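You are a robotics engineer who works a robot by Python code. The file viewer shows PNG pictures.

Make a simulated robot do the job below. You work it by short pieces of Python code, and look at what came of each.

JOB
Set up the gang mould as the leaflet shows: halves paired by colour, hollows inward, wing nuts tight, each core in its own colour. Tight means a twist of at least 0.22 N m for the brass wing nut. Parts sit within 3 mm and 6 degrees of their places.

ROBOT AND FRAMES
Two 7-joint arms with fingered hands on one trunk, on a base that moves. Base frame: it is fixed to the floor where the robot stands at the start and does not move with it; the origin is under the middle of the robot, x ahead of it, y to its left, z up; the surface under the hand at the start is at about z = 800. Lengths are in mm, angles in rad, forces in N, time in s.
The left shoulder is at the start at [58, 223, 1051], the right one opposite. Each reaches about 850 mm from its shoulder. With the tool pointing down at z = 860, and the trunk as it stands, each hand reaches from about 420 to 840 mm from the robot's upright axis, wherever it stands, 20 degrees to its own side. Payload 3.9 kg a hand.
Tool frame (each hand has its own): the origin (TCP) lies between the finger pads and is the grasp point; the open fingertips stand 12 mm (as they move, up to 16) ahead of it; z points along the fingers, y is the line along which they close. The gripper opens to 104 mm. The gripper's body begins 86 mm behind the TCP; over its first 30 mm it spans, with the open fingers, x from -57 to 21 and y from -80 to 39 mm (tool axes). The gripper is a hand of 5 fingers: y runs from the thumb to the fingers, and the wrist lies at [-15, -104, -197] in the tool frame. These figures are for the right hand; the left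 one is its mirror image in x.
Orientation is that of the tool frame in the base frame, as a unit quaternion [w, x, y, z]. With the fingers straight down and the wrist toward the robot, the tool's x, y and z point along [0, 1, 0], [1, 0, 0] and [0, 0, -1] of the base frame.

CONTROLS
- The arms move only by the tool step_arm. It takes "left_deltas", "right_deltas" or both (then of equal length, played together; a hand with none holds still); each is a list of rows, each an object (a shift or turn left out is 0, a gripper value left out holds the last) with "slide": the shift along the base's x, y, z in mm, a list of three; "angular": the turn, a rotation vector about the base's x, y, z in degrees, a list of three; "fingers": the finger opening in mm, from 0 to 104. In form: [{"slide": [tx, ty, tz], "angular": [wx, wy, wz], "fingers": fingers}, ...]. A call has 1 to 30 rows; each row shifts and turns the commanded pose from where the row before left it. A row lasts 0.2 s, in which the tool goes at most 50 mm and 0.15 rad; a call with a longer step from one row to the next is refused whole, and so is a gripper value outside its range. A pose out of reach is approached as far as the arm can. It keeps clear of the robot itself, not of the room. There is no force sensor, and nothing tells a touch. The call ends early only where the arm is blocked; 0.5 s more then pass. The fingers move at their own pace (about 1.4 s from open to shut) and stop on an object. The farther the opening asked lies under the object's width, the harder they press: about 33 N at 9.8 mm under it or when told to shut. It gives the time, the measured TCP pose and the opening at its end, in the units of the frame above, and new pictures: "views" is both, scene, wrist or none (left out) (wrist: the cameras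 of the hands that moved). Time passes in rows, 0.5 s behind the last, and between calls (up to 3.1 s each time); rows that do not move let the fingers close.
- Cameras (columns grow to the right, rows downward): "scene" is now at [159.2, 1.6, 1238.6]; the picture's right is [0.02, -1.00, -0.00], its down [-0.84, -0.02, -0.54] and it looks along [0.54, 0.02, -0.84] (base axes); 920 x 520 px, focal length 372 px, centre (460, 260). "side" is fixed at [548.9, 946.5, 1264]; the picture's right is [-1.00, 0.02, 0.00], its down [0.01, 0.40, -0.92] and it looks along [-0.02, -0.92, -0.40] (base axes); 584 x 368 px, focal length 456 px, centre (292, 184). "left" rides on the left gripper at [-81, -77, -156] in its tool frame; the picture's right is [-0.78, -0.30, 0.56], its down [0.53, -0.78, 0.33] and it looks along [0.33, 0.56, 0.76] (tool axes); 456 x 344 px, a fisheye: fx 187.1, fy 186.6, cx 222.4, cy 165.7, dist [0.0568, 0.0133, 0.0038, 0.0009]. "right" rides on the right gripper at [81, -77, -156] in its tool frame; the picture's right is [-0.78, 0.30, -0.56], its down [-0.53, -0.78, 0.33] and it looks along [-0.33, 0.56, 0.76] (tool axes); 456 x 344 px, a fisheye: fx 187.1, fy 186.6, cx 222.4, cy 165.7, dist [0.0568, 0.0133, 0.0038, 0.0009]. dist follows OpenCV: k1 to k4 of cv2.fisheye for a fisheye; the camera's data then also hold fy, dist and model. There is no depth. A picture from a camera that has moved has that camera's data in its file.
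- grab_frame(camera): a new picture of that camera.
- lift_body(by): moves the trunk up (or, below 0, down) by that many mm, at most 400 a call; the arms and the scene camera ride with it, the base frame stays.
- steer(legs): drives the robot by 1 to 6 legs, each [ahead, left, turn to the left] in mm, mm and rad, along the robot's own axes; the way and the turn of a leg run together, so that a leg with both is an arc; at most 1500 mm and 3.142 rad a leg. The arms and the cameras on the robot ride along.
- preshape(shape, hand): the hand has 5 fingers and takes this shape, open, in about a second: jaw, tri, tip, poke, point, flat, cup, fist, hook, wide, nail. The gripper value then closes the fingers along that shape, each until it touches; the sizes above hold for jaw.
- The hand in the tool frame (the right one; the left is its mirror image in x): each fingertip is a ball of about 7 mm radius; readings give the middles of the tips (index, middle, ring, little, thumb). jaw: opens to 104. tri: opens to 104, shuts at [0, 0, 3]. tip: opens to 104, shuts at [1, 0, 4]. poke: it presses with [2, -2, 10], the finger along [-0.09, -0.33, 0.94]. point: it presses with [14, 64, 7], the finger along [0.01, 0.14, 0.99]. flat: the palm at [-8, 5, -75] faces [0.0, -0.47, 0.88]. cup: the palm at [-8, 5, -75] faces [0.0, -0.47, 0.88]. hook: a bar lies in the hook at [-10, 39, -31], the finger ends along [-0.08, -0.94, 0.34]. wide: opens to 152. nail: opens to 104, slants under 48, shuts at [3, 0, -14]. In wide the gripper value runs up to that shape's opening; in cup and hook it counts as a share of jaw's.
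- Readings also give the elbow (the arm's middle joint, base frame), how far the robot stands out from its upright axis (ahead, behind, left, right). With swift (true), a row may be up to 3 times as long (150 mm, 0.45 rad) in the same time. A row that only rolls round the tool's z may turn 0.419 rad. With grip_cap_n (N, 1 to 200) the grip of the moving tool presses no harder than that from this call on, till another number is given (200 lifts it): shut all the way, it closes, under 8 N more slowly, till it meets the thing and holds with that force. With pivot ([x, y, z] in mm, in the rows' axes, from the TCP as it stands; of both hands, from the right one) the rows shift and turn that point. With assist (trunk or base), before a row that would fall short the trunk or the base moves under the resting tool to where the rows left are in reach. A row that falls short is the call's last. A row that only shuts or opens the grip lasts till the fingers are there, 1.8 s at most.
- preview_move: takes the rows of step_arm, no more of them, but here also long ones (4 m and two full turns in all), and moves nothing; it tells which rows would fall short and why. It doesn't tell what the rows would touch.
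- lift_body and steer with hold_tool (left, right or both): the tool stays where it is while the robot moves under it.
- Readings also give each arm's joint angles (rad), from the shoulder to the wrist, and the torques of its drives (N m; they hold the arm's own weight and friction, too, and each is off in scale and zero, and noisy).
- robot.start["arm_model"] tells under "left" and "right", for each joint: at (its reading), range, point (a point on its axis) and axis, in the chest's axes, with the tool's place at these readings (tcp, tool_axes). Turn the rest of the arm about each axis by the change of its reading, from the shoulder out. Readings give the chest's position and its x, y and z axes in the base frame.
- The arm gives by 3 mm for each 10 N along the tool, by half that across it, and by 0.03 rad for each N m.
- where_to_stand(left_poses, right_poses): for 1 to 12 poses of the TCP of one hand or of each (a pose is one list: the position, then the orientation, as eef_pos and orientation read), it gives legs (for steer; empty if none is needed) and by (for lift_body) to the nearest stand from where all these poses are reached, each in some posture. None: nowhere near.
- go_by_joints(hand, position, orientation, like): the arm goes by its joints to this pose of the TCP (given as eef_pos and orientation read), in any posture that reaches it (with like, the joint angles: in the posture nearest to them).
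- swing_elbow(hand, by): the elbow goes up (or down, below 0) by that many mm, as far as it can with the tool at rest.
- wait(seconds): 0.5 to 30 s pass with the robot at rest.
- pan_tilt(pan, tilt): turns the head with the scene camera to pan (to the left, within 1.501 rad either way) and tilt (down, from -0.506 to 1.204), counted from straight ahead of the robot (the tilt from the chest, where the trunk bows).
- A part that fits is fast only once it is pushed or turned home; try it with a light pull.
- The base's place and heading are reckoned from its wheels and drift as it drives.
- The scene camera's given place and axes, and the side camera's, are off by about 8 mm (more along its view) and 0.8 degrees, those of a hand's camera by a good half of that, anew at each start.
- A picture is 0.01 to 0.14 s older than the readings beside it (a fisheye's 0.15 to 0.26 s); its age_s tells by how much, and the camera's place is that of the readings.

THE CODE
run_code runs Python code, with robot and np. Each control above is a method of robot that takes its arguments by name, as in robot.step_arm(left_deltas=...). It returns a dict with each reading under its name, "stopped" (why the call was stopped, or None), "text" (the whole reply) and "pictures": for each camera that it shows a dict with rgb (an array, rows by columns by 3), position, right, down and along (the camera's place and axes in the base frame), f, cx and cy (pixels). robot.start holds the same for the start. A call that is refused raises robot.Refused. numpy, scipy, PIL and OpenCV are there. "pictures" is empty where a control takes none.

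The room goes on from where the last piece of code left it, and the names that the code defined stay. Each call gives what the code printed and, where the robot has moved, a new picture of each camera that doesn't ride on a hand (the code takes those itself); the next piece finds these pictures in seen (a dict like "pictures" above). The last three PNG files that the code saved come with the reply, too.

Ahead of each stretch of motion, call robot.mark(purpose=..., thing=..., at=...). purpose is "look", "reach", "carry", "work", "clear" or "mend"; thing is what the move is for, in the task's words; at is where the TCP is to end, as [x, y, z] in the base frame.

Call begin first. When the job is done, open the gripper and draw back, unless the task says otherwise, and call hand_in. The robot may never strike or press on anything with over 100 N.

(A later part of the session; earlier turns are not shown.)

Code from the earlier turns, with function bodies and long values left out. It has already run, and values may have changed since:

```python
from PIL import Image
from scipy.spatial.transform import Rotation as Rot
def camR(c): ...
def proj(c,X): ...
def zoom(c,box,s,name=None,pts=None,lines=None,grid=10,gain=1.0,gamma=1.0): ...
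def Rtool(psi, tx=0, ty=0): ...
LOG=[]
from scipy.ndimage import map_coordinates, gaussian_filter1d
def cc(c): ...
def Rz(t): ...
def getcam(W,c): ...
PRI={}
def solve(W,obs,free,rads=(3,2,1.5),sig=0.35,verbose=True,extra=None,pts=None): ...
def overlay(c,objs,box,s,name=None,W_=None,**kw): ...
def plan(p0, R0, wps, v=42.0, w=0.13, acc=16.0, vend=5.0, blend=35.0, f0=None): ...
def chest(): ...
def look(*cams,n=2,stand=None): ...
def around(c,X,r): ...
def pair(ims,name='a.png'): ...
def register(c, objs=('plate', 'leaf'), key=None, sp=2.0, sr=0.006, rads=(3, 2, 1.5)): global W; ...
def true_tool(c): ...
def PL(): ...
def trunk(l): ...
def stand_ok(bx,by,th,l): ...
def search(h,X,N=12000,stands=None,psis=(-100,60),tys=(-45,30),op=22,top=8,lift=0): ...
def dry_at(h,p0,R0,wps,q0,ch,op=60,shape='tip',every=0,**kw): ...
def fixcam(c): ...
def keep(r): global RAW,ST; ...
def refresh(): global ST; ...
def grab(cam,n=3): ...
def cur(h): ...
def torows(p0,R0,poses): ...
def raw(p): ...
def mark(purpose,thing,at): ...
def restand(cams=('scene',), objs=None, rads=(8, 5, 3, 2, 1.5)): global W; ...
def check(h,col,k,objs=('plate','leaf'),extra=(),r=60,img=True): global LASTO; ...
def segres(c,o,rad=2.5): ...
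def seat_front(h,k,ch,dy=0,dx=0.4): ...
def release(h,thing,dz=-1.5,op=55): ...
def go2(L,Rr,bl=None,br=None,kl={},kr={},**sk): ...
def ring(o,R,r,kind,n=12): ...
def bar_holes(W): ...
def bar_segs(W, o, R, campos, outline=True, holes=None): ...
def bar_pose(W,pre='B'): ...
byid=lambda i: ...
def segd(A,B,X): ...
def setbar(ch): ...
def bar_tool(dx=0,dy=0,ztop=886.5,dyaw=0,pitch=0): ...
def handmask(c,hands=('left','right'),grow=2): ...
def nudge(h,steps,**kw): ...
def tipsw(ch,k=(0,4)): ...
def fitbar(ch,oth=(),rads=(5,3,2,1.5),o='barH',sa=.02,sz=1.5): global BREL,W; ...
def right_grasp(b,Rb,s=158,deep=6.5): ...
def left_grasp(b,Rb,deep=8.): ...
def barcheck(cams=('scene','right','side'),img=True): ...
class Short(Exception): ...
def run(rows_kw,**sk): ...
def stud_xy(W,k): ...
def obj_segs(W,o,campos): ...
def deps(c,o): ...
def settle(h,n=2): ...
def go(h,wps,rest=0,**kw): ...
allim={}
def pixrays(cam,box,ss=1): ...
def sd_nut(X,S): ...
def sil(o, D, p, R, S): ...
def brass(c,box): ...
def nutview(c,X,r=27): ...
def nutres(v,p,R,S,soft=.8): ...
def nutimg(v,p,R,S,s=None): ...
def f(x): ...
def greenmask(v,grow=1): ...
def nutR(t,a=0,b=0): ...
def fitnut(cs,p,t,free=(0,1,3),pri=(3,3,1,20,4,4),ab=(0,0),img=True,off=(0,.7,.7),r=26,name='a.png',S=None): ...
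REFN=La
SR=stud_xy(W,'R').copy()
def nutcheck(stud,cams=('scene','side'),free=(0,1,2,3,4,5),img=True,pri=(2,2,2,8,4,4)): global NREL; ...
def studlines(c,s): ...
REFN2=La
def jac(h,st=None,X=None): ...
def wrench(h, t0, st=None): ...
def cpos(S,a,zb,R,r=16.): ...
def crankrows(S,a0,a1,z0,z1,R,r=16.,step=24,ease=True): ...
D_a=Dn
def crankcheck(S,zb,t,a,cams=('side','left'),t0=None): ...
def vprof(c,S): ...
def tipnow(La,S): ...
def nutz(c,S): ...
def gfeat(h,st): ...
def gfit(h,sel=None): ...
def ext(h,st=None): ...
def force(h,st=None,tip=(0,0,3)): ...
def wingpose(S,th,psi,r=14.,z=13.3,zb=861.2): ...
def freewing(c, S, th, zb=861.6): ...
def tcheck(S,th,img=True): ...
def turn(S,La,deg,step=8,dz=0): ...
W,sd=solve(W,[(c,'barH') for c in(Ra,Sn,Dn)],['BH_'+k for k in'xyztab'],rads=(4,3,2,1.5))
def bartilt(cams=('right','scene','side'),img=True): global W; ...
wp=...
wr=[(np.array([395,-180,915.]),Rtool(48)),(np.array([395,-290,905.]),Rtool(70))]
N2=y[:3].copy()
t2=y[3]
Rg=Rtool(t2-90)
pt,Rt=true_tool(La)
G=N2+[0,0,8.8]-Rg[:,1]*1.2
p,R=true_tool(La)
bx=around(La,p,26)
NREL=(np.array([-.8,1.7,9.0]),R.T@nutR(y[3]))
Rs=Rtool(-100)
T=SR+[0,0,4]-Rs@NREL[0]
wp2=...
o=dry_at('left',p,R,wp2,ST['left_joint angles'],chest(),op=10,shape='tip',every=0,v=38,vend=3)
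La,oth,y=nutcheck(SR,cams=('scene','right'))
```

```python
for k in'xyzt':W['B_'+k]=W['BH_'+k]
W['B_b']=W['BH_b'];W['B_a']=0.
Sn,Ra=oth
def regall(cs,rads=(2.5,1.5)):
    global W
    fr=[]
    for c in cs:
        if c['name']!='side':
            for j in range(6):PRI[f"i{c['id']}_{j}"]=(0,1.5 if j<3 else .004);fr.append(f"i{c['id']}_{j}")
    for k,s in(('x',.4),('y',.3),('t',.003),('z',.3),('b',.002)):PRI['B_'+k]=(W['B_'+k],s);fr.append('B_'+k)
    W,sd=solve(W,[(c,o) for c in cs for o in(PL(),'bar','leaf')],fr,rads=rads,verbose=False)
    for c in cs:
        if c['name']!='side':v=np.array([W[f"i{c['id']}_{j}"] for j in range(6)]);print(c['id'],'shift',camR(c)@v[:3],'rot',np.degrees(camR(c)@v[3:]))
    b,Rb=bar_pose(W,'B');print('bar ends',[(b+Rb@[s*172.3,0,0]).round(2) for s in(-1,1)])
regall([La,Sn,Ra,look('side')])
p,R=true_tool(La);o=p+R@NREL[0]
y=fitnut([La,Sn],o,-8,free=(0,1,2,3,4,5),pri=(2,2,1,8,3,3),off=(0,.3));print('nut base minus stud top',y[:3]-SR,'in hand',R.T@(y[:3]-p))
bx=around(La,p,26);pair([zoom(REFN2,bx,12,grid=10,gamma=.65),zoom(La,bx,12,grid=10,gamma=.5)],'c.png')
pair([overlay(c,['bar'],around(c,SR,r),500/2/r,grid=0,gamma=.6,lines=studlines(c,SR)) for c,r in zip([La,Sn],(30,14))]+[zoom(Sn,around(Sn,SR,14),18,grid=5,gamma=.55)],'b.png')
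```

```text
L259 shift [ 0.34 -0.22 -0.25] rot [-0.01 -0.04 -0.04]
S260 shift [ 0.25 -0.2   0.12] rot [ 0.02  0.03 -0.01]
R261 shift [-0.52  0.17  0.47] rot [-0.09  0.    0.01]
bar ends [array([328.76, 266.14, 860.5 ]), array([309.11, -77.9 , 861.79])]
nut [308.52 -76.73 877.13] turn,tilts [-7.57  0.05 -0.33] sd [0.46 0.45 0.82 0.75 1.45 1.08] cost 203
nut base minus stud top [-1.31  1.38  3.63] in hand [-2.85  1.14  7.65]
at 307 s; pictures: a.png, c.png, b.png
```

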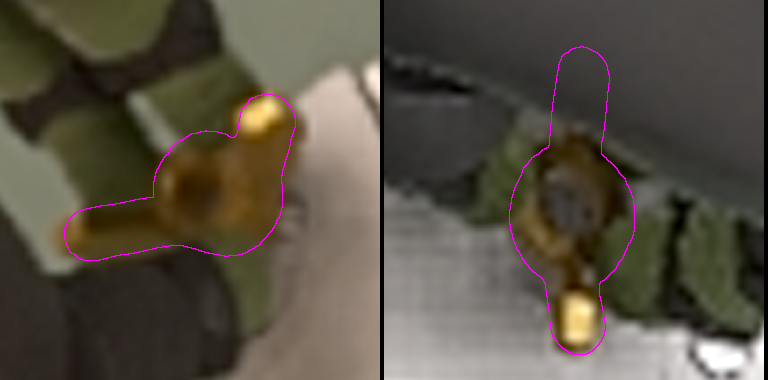

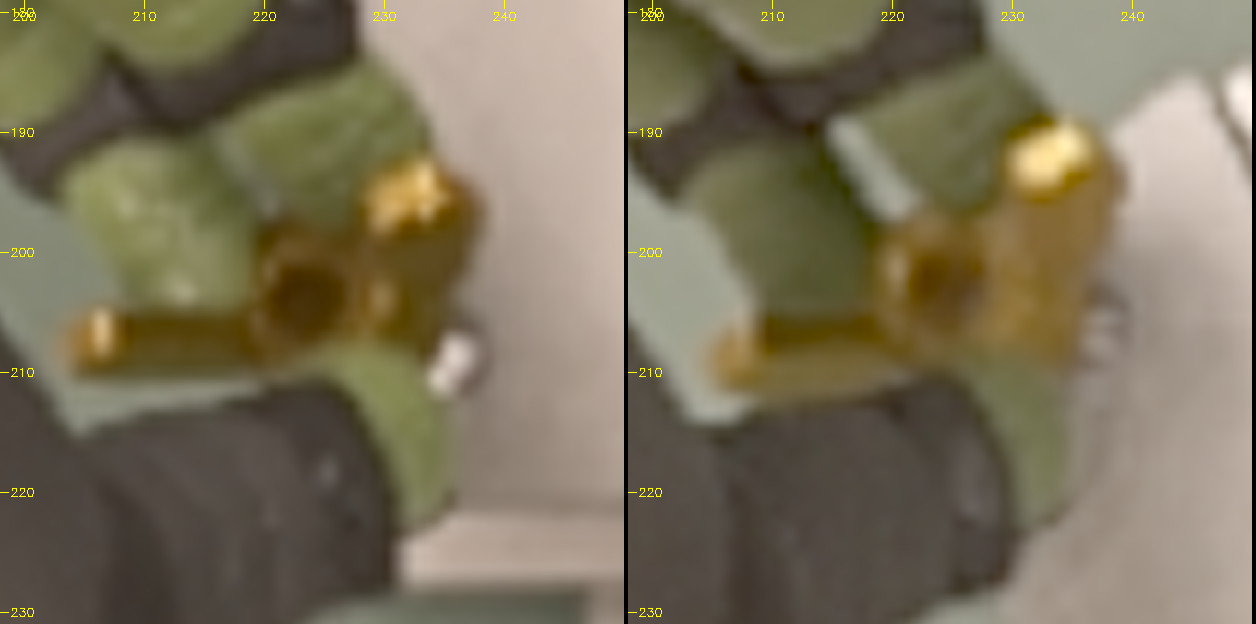

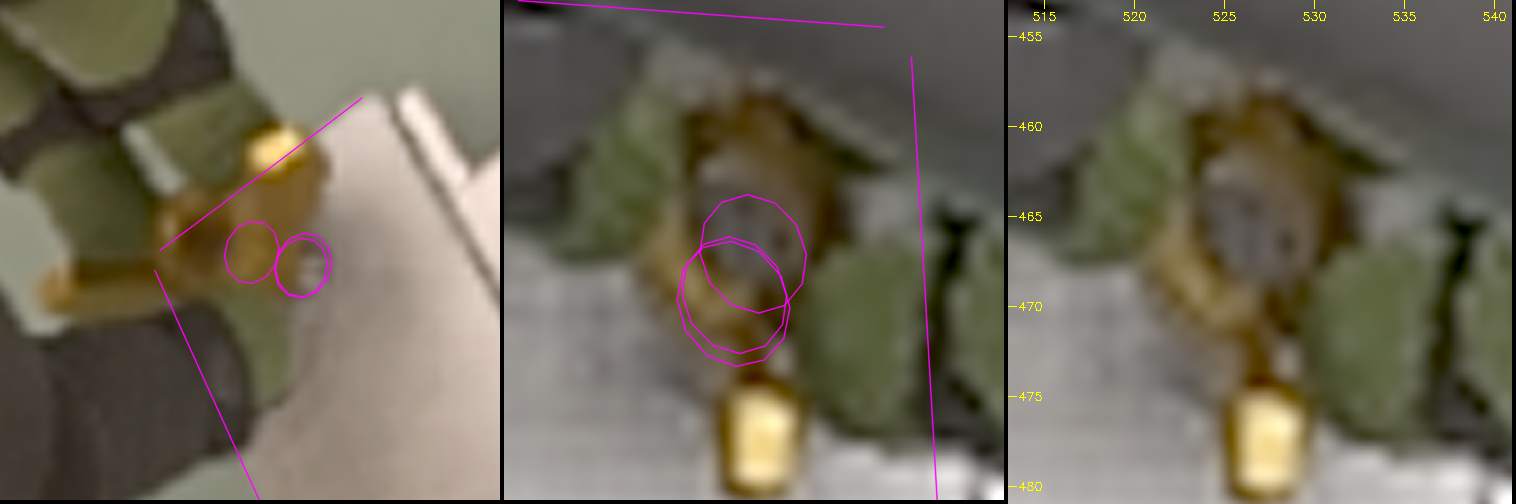

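```python
NREL=(np.array([-2.5,1.3,8.1]),R.T@nutR(y[3]));REFN3=La
def nutcheck2(stud,free=(0,1,2,3,4,5),pri=(2,2,1,8,3,3)):
    La,Sn,Ra=look('left','scene','right');regall([La,Sn,Ra]);p,R=true_tool(La);o=p+R@NREL[0];t,b,a=np.degrees(Rot.from_matrix(R@NREL[1]).as_euler('ZYX'))
    y=fitnut([La,Sn],o,t,free=free,pri=pri,off=(0,.3));print('predicted',o-stud,'nut base minus stud top',y[:3]-stud,'in hand',R.T@(y[:3]-p),'w',ST['left_width'],'F',force('left'))
    return La,Sn,Ra,y
nudge('left',[[.7,-.8,-.6],[.4,-.4,-.9],[0,0,0],[0,0,0]])
La,Sn,Ra,y=nutcheck2(SR)
```

```text
L263 shift [ 0.23 -0.37 -0.03] rot [-0.07 -0.04 -0.04]
S264 shift [ 0.21 -0.18  0.18] rot [ 0.02  0.03 -0.  ]
R265 shift [-0.44  0.08  0.51] rot [-0.1   0.01  0.01]
bar ends [array([328.72, 266.13, 860.45]), array([309.13, -77.91, 861.66])]
nut [309.61 -77.72 876.57] turn,tilts [-7.87 -0.53  1.54] sd [0.44 0.45 0.77 0.73 1.49 1.02] cost 199
predicted [0.56 0.11 2.39] nut base minus stud top [-0.22  0.39  3.07] in hand [-3.32  1.15  7.42] w 5.3 F [ 0.76  0.53 -1.37]
at 308 s; pictures: scene, side, a.png
```

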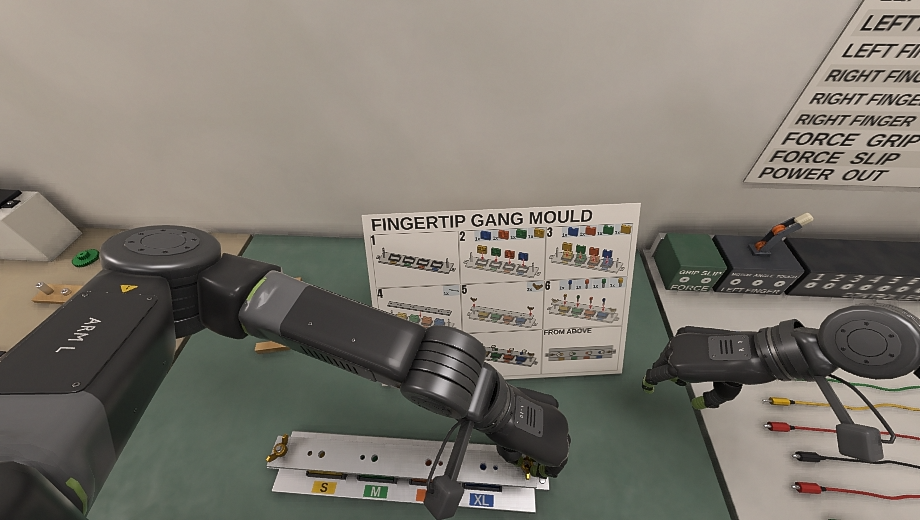

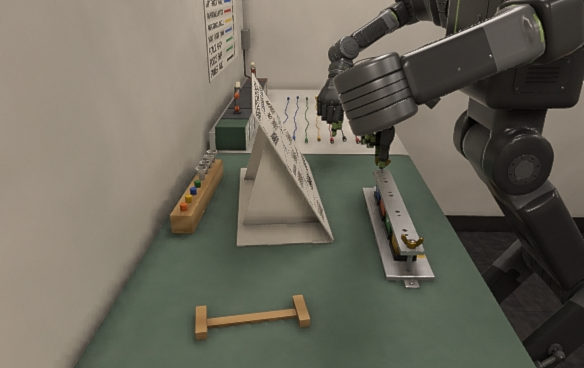

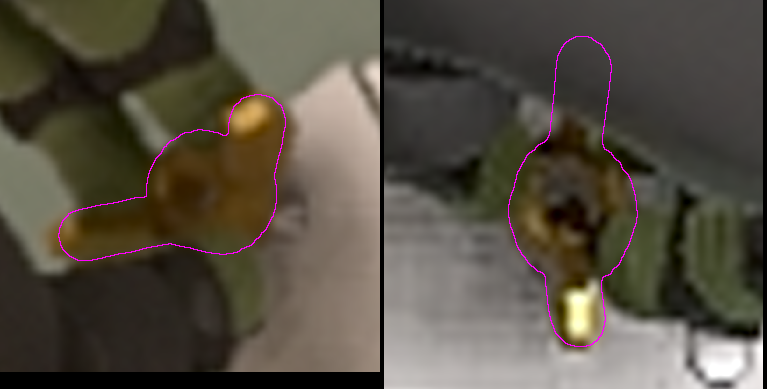

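```python
nudge('left',[[0,-.2,-1.5],[0,0,-2],[0,0,-2],[0,0,-1.2],[0,0,0]])
La,Sn,Ra,y=nutcheck2(SR)
if y[2]-SR[2]<-2.2 and force('left')[2]>-3:
    dz=-9.0-(y[2]-SR[2]);nudge('left',[[0,0,dz*.4],[0,0,dz*.35],[0,0,dz*.25],[0,0,0],[0,0,0]])
    La,Sn,Ra,y=nutcheck2(SR)
bx=around(La,true_tool(La)[0],26);pair([zoom(REFN3,bx,12,grid=10,gamma=.5),zoom(La,bx,12,grid=10,gamma=.5)],'c.png')
```

```text
L266 shift [ 1.89 -0.53 -0.01] rot [-0.06 -0.16  0.  ]
S267 shift [ 0.25 -0.33  0.17] rot [ 0.03  0.03 -0.  ]
R268 shift [-0.45 -0.2   0.34] rot [-0.09  0.02  0.01]
bar ends [array([328.71, 266.14, 860.38]), array([309.08, -77.89, 861.63])]
nut [309.11 -78.93 869.08] turn,tilts [-11.51  -0.08   4.56] sd [0.46 0.44 0.73 0.8  1.48 1.07] cost 226
predicted [ 0.7  -0.57 -4.72] nut base minus stud top [-0.72 -0.82 -4.42] in hand [-3.86  1.78  7.8 ] w 6.1 F [ 1.34  0.74 -0.61]
L269 shift [ 0.37 -1.6  -0.04] rot [-0.16 -0.06 -0.02]
S270 shift [ 0.19 -0.09  0.12] rot [ 0.02  0.02 -0.01]
R271 shift [-0.5  0.2  0.6] rot [-0.09  0.01  0.01]
bar ends [array([328.74, 266.19, 860.35]), array([309.09, -77.85, 861.51])]
nut [308.82 -78.55 866.88] turn,tilts [-9.69 -0.25  1.79] sd [0.5  0.49 0.84 0.88 1.6  1.29] cost 232
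predicted [-0.05 -0.81 -8.  ] nut base minus stud top [-1.01 -0.45 -6.62] in hand [-3.5   1.11  6.72] w 6.2 F [ 2.07  0.15 -2.67]
at 310 s; pictures: scene, side, a.png, c.png
```

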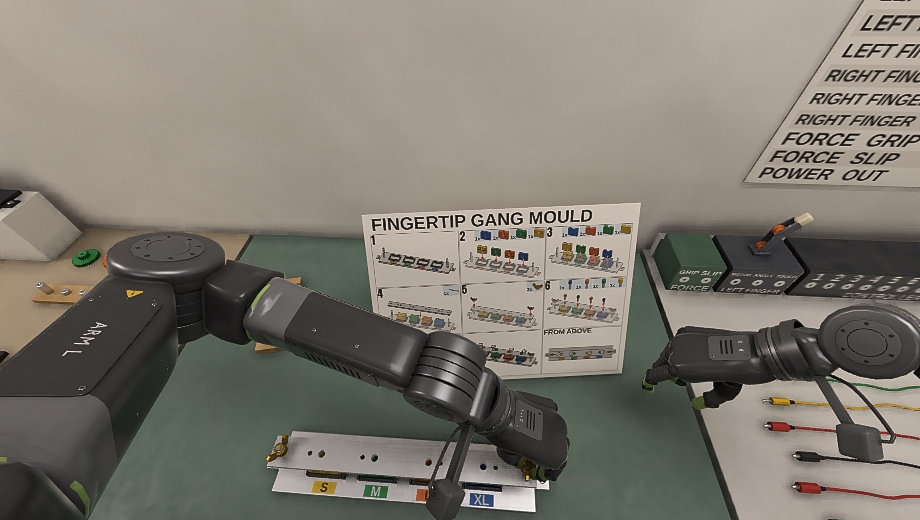

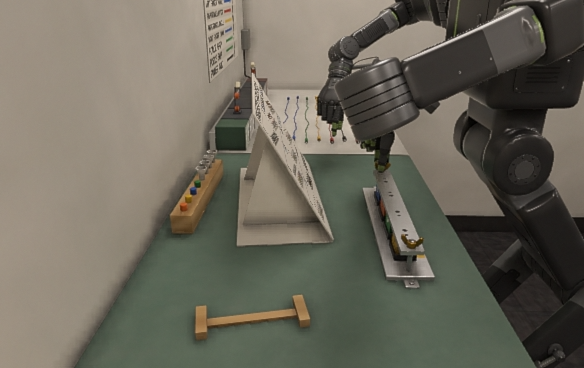

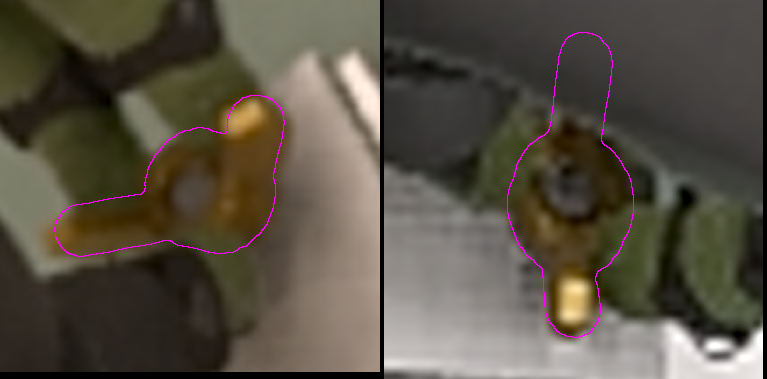

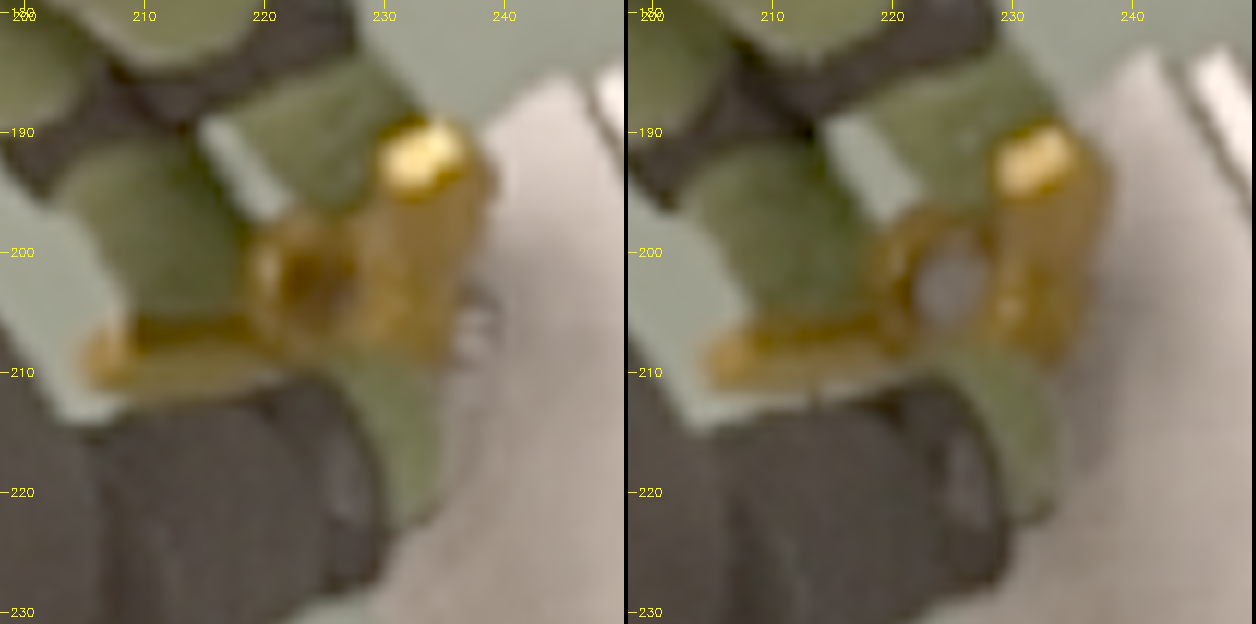

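```python
p,R=true_tool(La);piv=(SR-p)*[1,1,0];print(p,piv)
wps=[(SR*[1,1,0]+Rz(np.radians(-a))@(p-SR*[1,1,0]),Rz(np.radians(-a))@R) for a in(25,50,75,100)]
o=dry_at('left',p,R,wps,ST['left_joint angles'],chest(),op=10,every=3);assert max(k[1] for k in o)<1
mark('work','wing nut',wps[-1][0])
st=[3,6]+[8]*10+[7,4]
rows=[{'slide':[0,0,-.5*a/100],'angular':[0,0,-a]} for a in st]
r=run({'left_deltas':rows},pivot=[float(a) for a in piv])
p,R=cur('left');print(force('left'))
mark('clear','wing nut',p+[0,0,38])
keep(robot.step_arm(left_deltas=[{'fingers':26}]))
RC=Rtool(-175)
go('left',[(p+[0,0,24],R,30),(SR+[14,4,34],RC,30)],base=(p,R),f0=26,v=30,w=.14)
mark('reach','wing nut',SR+[15,0,8])
keep(robot.preshape(shape='poke',hand='left'))
La,Sn,Ra=look('left','scene','right');regall([La,Sn,Ra])
y=fitnut([La,Ra],SR+[0,0,-7.6],-105,free=(0,1,2,3),pri=(.4,.4,3,30,1,1),off=(.3,.3));print(np.array(ST['left_fingertips']))
pair([zoom(c,around(c,SR,r),500/2/r,grid=0,gamma=.7) for c,r in zip([La,Sn,Ra],(50,25,25))],'b.png')
```

```text
[312.46 -78.01 873.6 ] [-2.62 -0.1  -0.  ]
sim: rows 16 max err 0.0 end q [ 1.35 -0.13 -1.86  1.54  1.99 -1.47 -1.87] elbow [ 431.  161. 1152.] {('hand', 'table'): (59, 15, 9)}
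   margins [1.58 0.27 0.64 0.4  0.87 0.54 1.13] self 59 min elbow bend 1.54
    [ 1.28  0.33 -1.87  2.11  1.05 -0.75  0.11] [ 418.  310. 1132.] [ 350.   21. 1071.]
    [ 1.39  0.25 -1.93  1.98  1.55 -0.69 -0.52] [ 433.  285. 1162.] [ 382.    1. 1071.]
    [ 1.36  0.17 -1.87  1.83  1.85 -0.92 -1.07] [ 435.  258. 1153.] [ 407.  -32. 1070.]
    [ 1.34  0.05 -1.84  1.69  1.96 -1.17 -1.44] [ 436.  220. 1148.] [ 417.  -72. 1070.]
    [ 1.35 -0.07 -1.85  1.58  1.99 -1.38 -1.74] [ 434.  179. 1150.] [ 412. -112. 1070.]
    [ 1.35 -0.13 -1.86  1.54  1.99 -1.47 -1.87] [ 431.  161. 1152.] [ 404. -130. 1070.]
[-1.47  1.03 -2.17]
left at [323.59 -72.92 907.86] err [-0.24  1.19  0.36] w 28.1 q [1.208, 0.066, -1.585, 1.689, 1.836, -1.487, -1.452] elb [424.3, 225.0, 1113.8] t 316.6
L272 shift [-0.15 -1.03 -0.31] rot [-0.15 -0.12  0.1 ]
S273 shift [ 0.16 -0.27  0.09] rot [0.03 0.01 0.  ]
R274 shift [-0.47  0.11  0.51] rot [-0.08 -0.    0.03]
bar ends [array([329.05, 266.13, 860.16]), array([309.15, -77.9 , 861.53])]
nut [309.93 -75.43 864.37] turn,tilts [-96.85   0.     0.  ] sd [0.27 0.56 0.56 1.74] cost 179
[[ -2.1   4.6   3.8]
 [  8.   -3.5 -40.8]
 [ 24.6  -6.8 -51.4]
 [ 36.9  -7.9 -56.6]
 [ -9.7   1.5 -39.4]]
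at 318 s; pictures: scene, side, a.png, b.png
```

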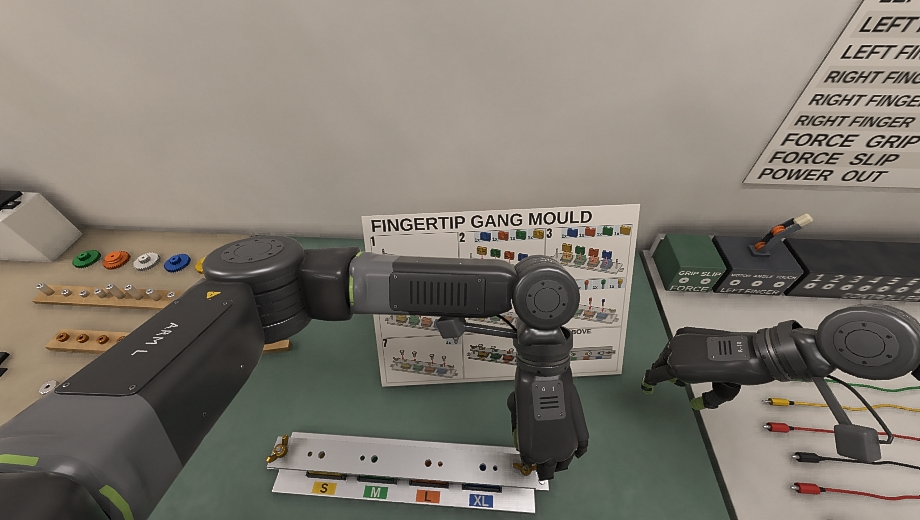

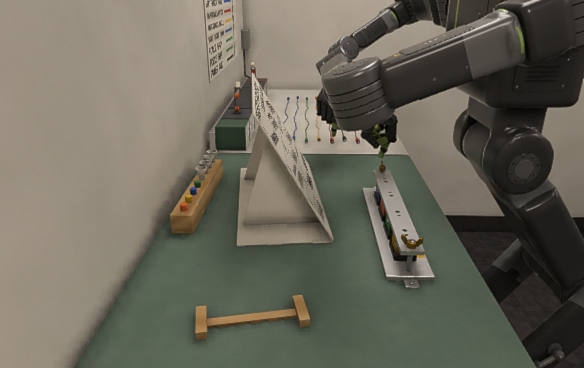

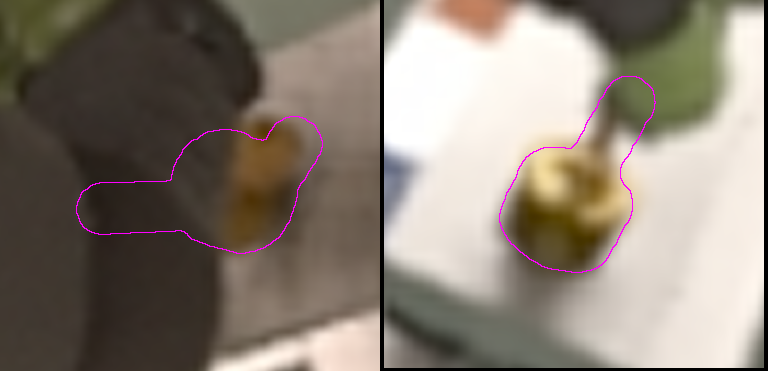

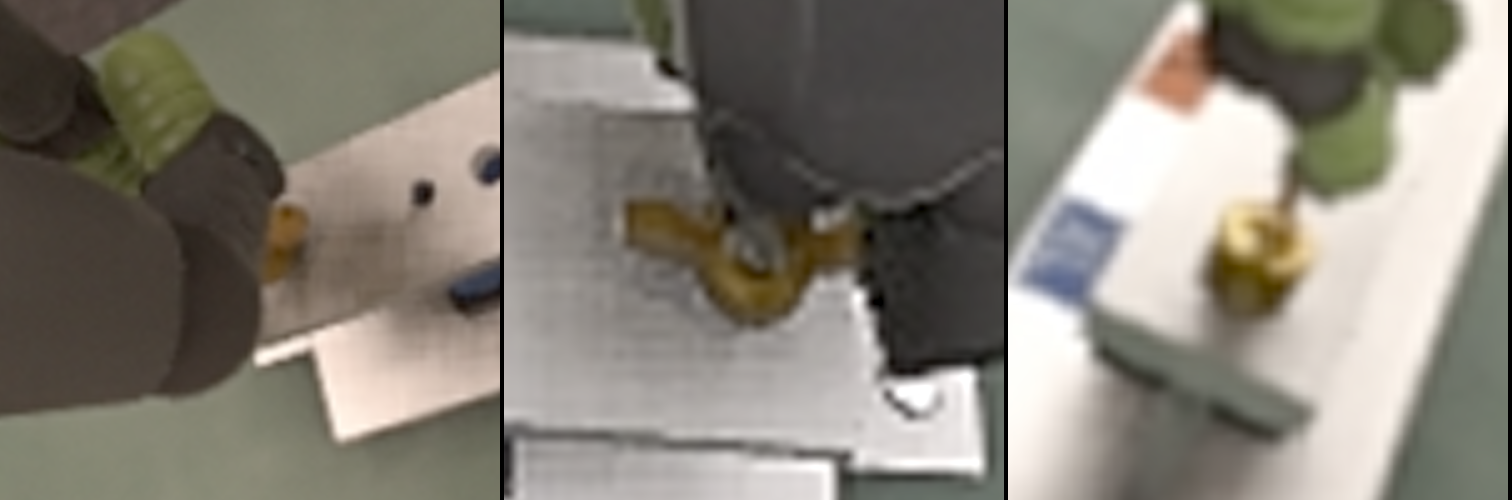

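```python
p,R=true_tool(La);R_a=Ra;S_a=Sn
s0=cpos(SR,-10,865.3,RC,15.8);poses=plan(p,R,[(s0+[0,0,14],RC),(s0,RC)],v=10,acc=6,vend=5,blend=8)+crankrows(SR,-10,-720,865.2,863.0,RC,r=15.6)
mark('work','wing nut',poses[-1][0])
rows=torows(p,R,poses)+[{'slide':[0,0,0.]}];print(len(rows))
for i in range(0,len(rows),30):run({'left_deltas':rows[i:i+30]})
La,Sn,Ra=look('left','scene','right');regall([La,Sn,Ra]);a=tipnow(La,SR);print(force('left'))
y=fitnut([La,Ra,Sn],SR+[0,0,-10],a-33,free=(2,3),pri=(.4,.4,3,30,1,1),off=(.3,.3,.3))
pair([zoom(c,around(c,SR,r),400/2/r,grid=0,gamma=.7) for c,r in zip([La,Sn,R_a,Ra],(40,20,16,16))],'b.png')
```

```text
35
L275 shift [-0.66 -1.09 -0.61] rot [-0.14  0.05  0.14]
S276 shift [ 0.09 -0.22  0.09] rot [0.02 0.01 0.  ]
R277 shift [-0.56  0.25  0.47] rot [-0.03 -0.04  0.1 ]
bar ends [array([329.11, 266.1 , 860.13]), array([308.99, -77.91, 861.63])]
tip angle 7 r 15.5 z 874.7 [12.83, -3.95, 5.22, 3.5, 0.6, 0.78, -0.06] [-2.3, -0.7, 2.2]
[-0.97 -3.97 -1.92]
nut [309.83 -78.11 865.12] turn,tilts [-30.5   0.    0. ] sd [0.43 1.03] cost 375
at 326 s; pictures: scene, side, a.png, b.png
```

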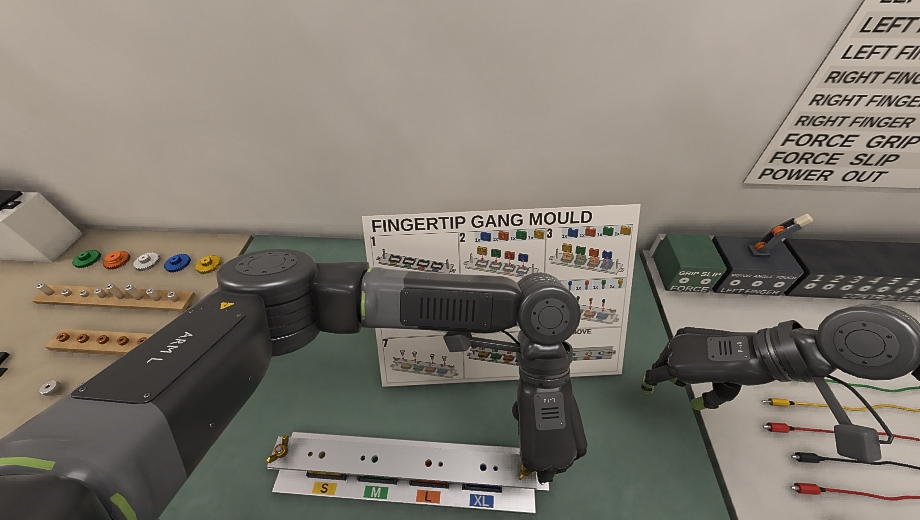

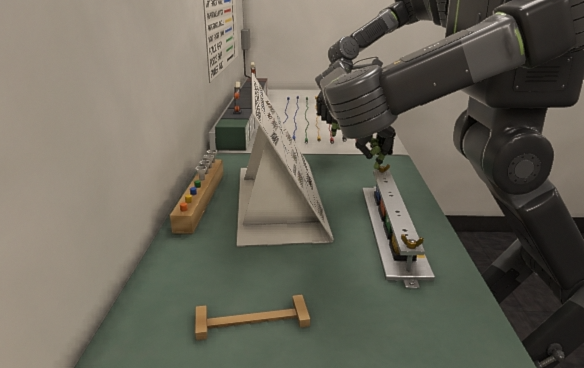

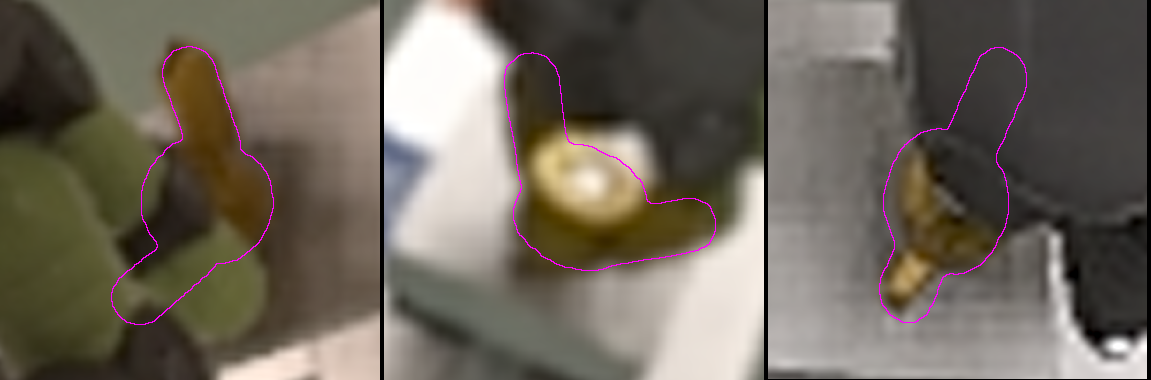

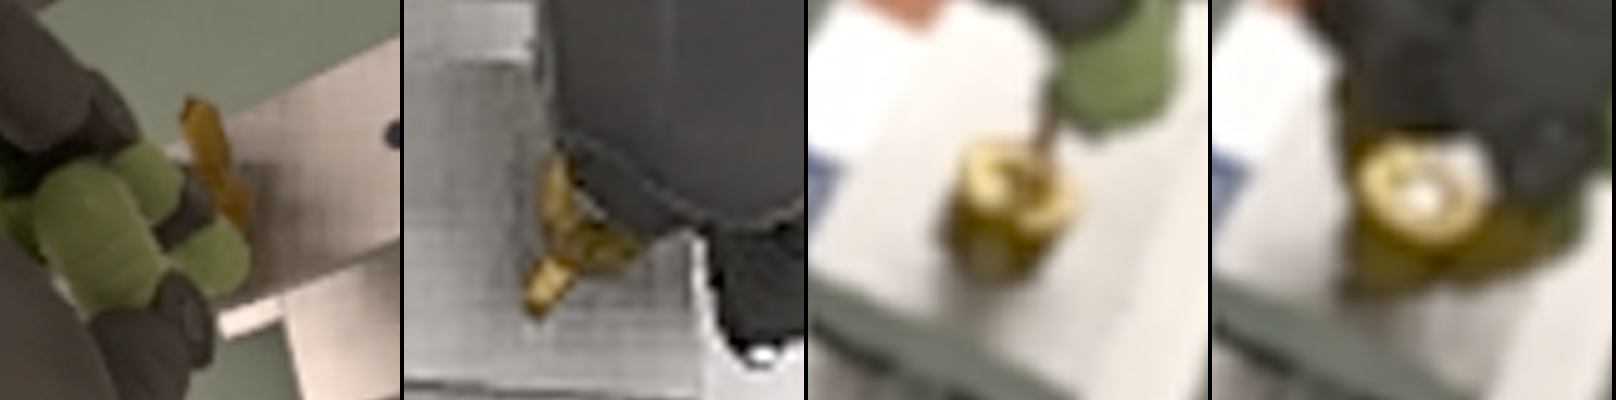

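```python
def ringz(c,S,z0):
    # height of the hub's bright top ring
    cam=getcam(W,c);t=np.linspace(0,2*np.pi,48,endpoint=False);zs=np.arange(z0-4,z0+4,.1);sc=[]
    im=c['flt'];Y=np.clip(im[...,0]-im[...,2],0,None)*im[...,0]/255
    for z in zs:
        U=proj(cam,np.c_[S[0]+5.8*np.cos(t),S[1]+5.8*np.sin(t),z+0*t]);sc.append(map_coordinates(Y,[U[:,1]-.5,U[:,0]-.5],order=3).mean())
    return zs[np.argmax(sc)]
print(ringz(R_a,SR,874),ringz(Ra,SR,873))
p,R=true_tool(La);R_b=Ra
poses=crankrows(SR,a,-695,863.3,861.2,RC,r=15.6)
mark('work','wing nut',poses[-1][0])
rows=torows(p,R,poses)+[{'slide':[0,0,0.]}];print(len(rows))
for i in range(0,len(rows),30):run({'left_deltas':rows[i:i+30]})
La,Sn,Ra=look('left','scene','right');regall([La,Sn,Ra]);a=tipnow(La,SR);print(force('left'),ringz(Ra,SR,871))
y=fitnut([La,Ra,Sn],SR+[0,0,-12],a-25,free=(2,3),pri=(.4,.4,1,30,1,1),off=(.3,.3,.3))
pair([zoom(c,around(c,SR,r),400/2/r,grid=0,gamma=.7) for c,r in zip([La,Sn,R_b,Ra],(40,20,16,16))],'b.png')
```

```text
876.6000000000015 875.6000000000015
31
!! stopped in row 19 (left hand): the arm was blocked; the commanded pose is now the measured one ['stopped in row 19 (left hand): the arm was blocked; the commanded pose is now the measured one']
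Traceback (most recent call last):
  File "code144", line 13, in <module>
    for i in range(0,len(rows),30):run({'left_deltas':rows[i:i+30]})
                                   ~~~^^^^^^^^^^^^^^^^^^^^^^^^^^^^^^
  File "code86", line 6, in run
    print('!!',r['stopped'],[l for l in r['text'].split('\n') if 'short' in l or 'block' in l]);raise Short()
                                                                                                ^^^^^^^^^^^^^
Short
at 330 s; pictures: scene, side
```

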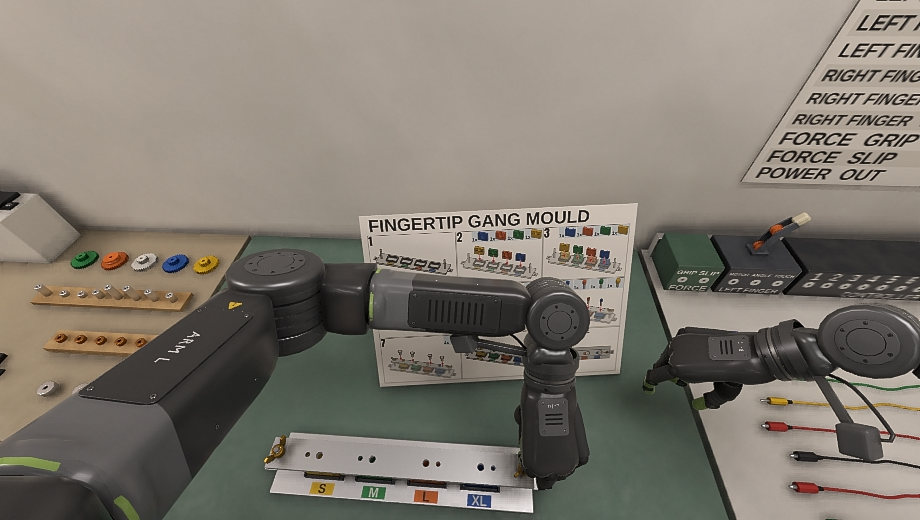

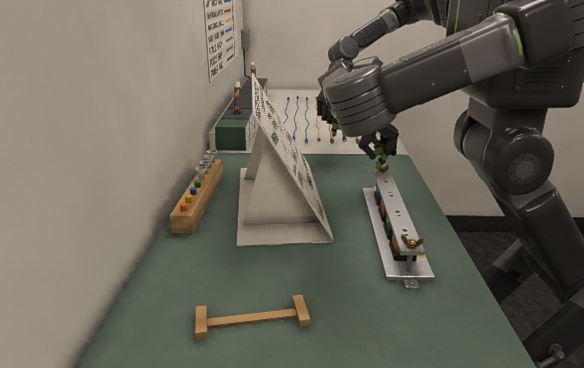

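```python
print({k:ST[k] for k in('robot x, y, heading','chest position','chest axes','left_eef_pos','left_fingertips','left_joint angles','left_joint torques')});print(LOG[-2]['chest position'],LOG[-2]['chest axes'],LOG[-2]['robot x, y, heading'])
La,Sn,Ra=look('left','scene','right',n=3);regall([La,Sn,Ra],rads=(5,3,2,1.5));a=tipnow(La,SR);print(force('left'),ext('left'),ringz(Ra,SR,873))
pair([zoom(c,around(c,SR,r),500/2/r,grid=0,gamma=.6) for c,r in zip([La,Sn,Ra],(40,20,20))],'b.png')
y=fitnut([La,Ra,Sn],SR+[0,0,-11],a-10,free=(2,3),pri=(.4,.4,2,60,1,1),off=(.3,.3,.3))
```

```text
{'robot x, y, heading': [np.float64(106.05580254004666), np.float64(-3.0602549998868835), np.float64(0.006862239041113679)], 'chest position': [81.9, -6.4, 1231.7], 'chest axes': [[0.9999999216304799, -0.0006377609537060603, -0.0094], [0.0006377609537060603, 0.9999999216304799, 0.0049], [0.009399324882106607, -0.004901294906513135, 0.9999]], 'left_eef_pos': [318.2, -81.5, 877.0], 'left_fingertips': [[-2.4, -5.6, 1.1], [9.0, -3.8, -46.8], [24.7, -6.6, -55.2], [37.3, -8.5, -62.4], [-5.9, -4.2, -40.4]], 'left_joint angles': [1.166, 0.014, -1.642, 1.609, 1.806, -1.496, -1.487], 'left_joint torques': [13.09, -1.37, 4.88, 3.52, 0.52, -0.1, 0.06]}
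[82.1, -2.1, 1232.3] [[1.000000183376301, 0.001262239028264762, -0.0091], [-0.001262239028264762, 1.000000183376301, 0.0017], [0.009099765720020362, -0.0017012536085905306, 1.0]] [np.float64(109.85624333905534), np.float64(0.13922147810607305), np.float64(0.0028622390411136797)]
L278 shift [-2.52 -3.06  0.47] rot [-0.23  0.21  0.05]
S279 shift [-0.06  0.48  0.1 ] rot [0.03 0.01 0.01]
R280 shift [-1.5   0.23  0.89] rot [-0.14 -0.02  0.22]
bar ends [array([329.02, 266.18, 860.09]), array([309.08, -77.84, 861.54])]
tip angle -25 r 7.0 z 875.2 [13.09, -1.37, 4.88, 3.52, 0.52, -0.1, 0.06] [-2.4, -5.6, 1.1]
[ 0.18 -0.01 -0.85] [-0.45  1.17 -0.08 -0.01 -0.09  0.03 -0.06] 869.0
nut [309.83 -78.11 858.19] turn,tilts [-29.37   0.     0.  ] sd [0.47 1.49] cost 154
at 330 s; pictures: b.png, a.png
```

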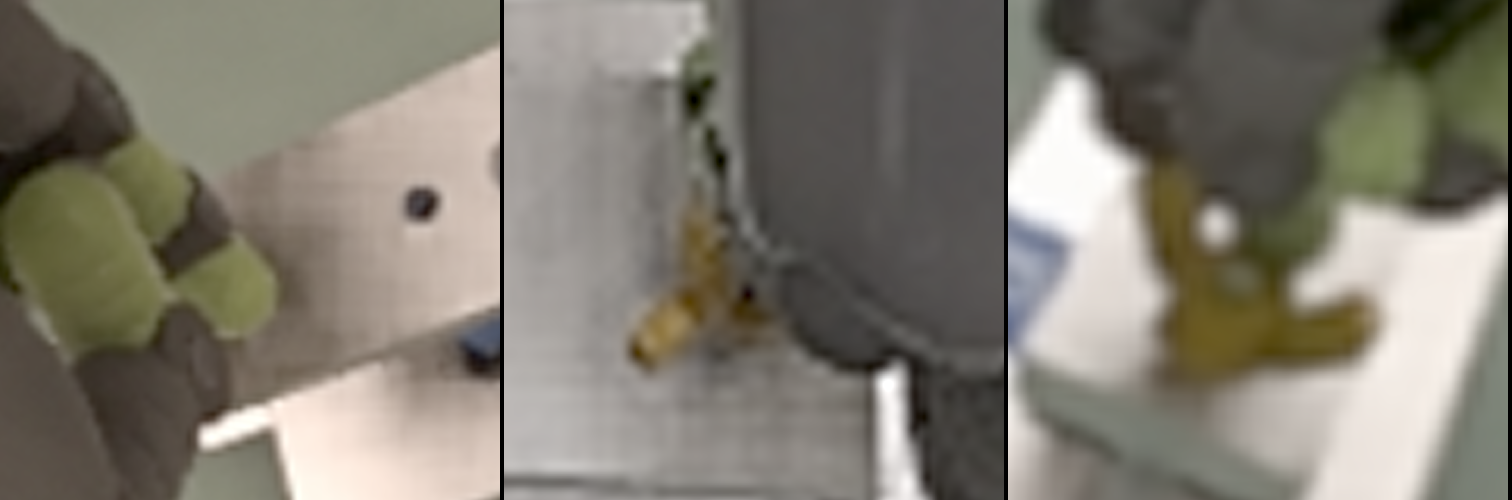

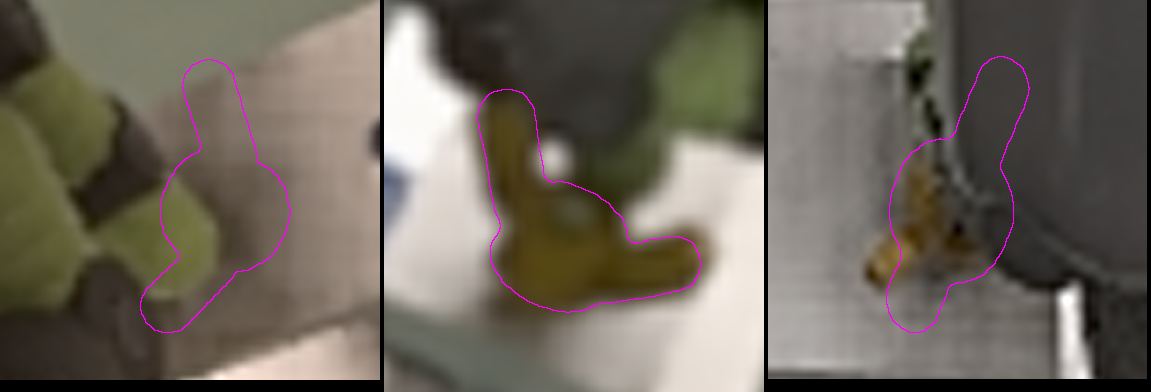

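```python
Dn=look('side',n=6)
pair([overlay(c,['bar',PL()],around(c,SR,45),7,grid=0,gamma=.8,lines=studlines(c,SR)) for c in(R_b,Ra)],'a.png')
pair([zoom(c,around(c,SR,16),20,grid=0,gamma=.7) for c in(D_a,Dn)],'b.png')
Image.fromarray(overlay(La,['bar',PL(),'leaf'],(0,0,456,344),2.5,grid=0,gamma=.7)).save('c.png')
```

```text
at 330 s; pictures: a.png, b.png, c.png
```

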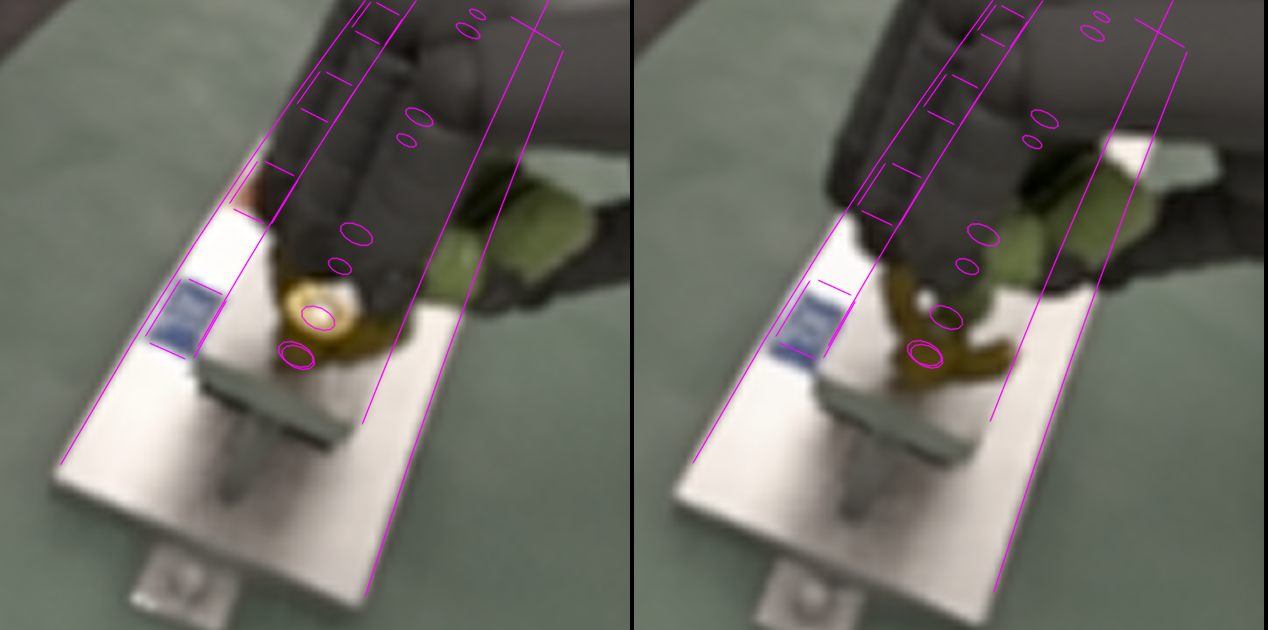

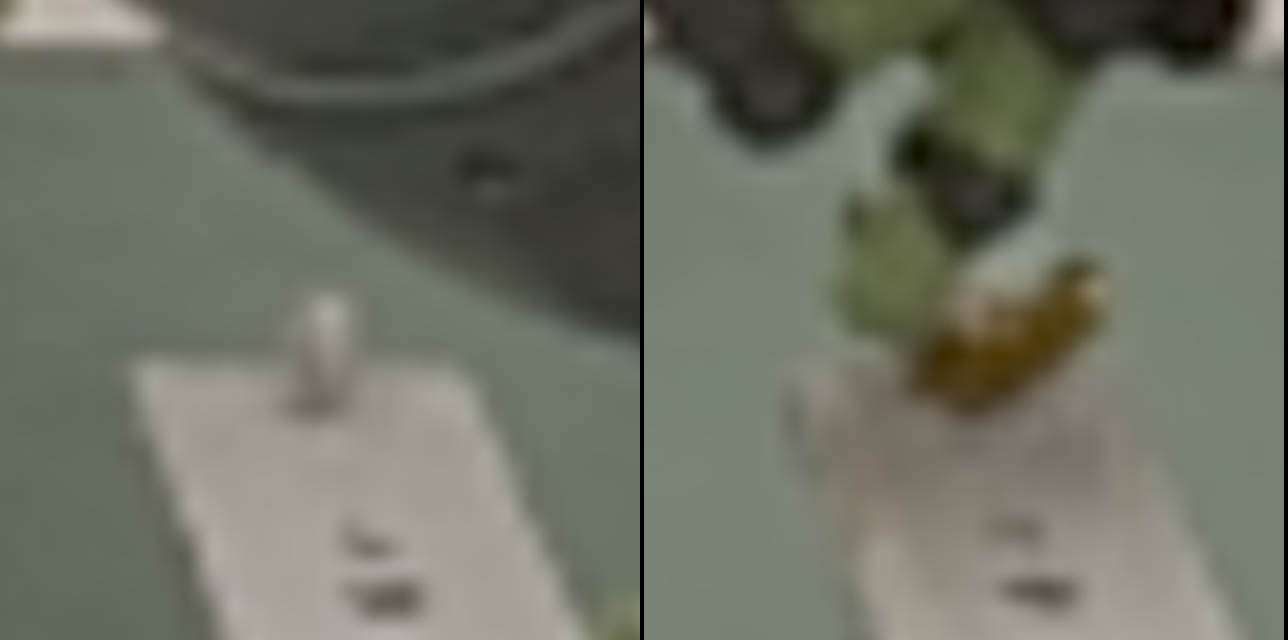

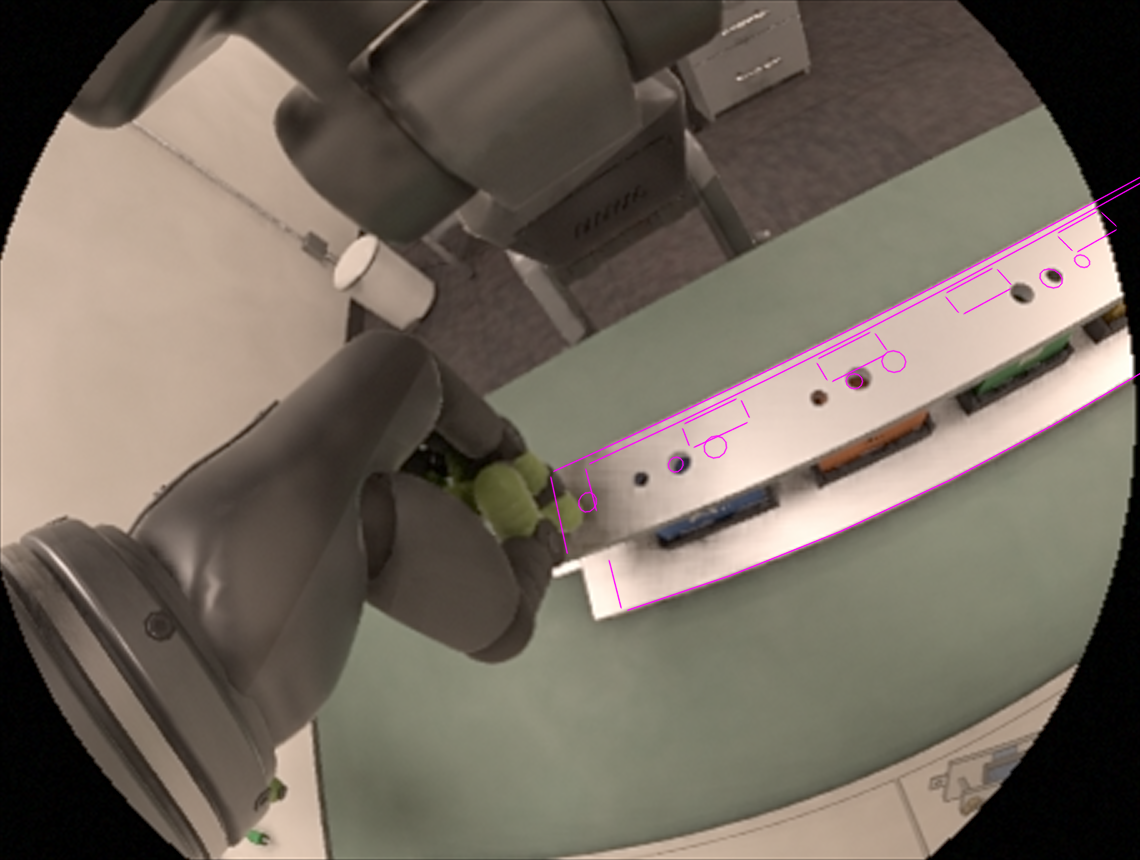

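```python
print(La.get('age_s'),Ra.get('age_s'),Sn.get('age_s'))
p,R=cur('left');print(p)
mark('clear','wing nut',p+[6,4,30])
nudge('left',[[1,1,6],[2,1.5,10],[2,1,9],[1,.5,5],[0,0,0],[0,0,0]])
print({k:ST[k] for k in('robot x, y, heading','chest position','left_fingertips')})
for k,v in zip('xyztb',(319.1,94.14,860.9,np.radians(-93.3),W['B_b'])):W['B_'+k]=v
La,Sn,Ra,Dn=look('left','scene','right','side',n=3);regall([La,Sn,Ra,Dn],rads=(4,3,2,1.5));print(force('left'),ringz(Ra,SR,873))
pair([overlay(c,['bar',PL()],around(c,SR,r),500/2/r,grid=0,gamma=.6) for c,r in zip([La,Sn,Ra],(70,40,40))],'b.png')
y=fitnut([La,Ra,Sn],SR+[0,0,-11.5],-40,free=(2,3),pri=(.4,.4,2,60,1,1),off=(.3,.3,.3))
Image.fromarray(overlay(Sn,['bar',PL(),'leaf'],(250,190,660,520),3,grid=0)).save('c.png')
```

```text
0.18 0.258 0.027
[317.81 -80.27 876.05]
{'robot x, y, heading': [np.float64(111.25622954967483), np.float64(0.03902861371314631), np.float64(0.006862239041113679)], 'chest position': [80.9, -3.3, 1231.0], 'left_fingertips': [[-1.9, 0.6, 2.1], [9.0, -3.8, -46.8], [24.7, -6.6, -55.2], [37.3, -8.5, -62.4], [-5.9, -4.2, -40.4]]}
L282 shift [-0.35 -0.28 -0.38] rot [-0.06 -0.06  0.06]
S283 shift [ 0.03 -0.36  0.1 ] rot [0.03 0.   0.01]
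R284 shift [ 0.44  0.08 -0.52] rot [-0.11 -0.01 -0.02]
bar ends [array([328.92, 266.06, 860.37]), array([309.17, -77.98, 861.77])]
[-0.08 -0.1  -0.26] 874.8000000000013
nut [309.83 -78.11 864.08] turn,tilts [-50.16   0.     0.  ] sd [0.41 0.79] cost 273
at 332 s; pictures: scene, side, b.png, a.png, c.png
```

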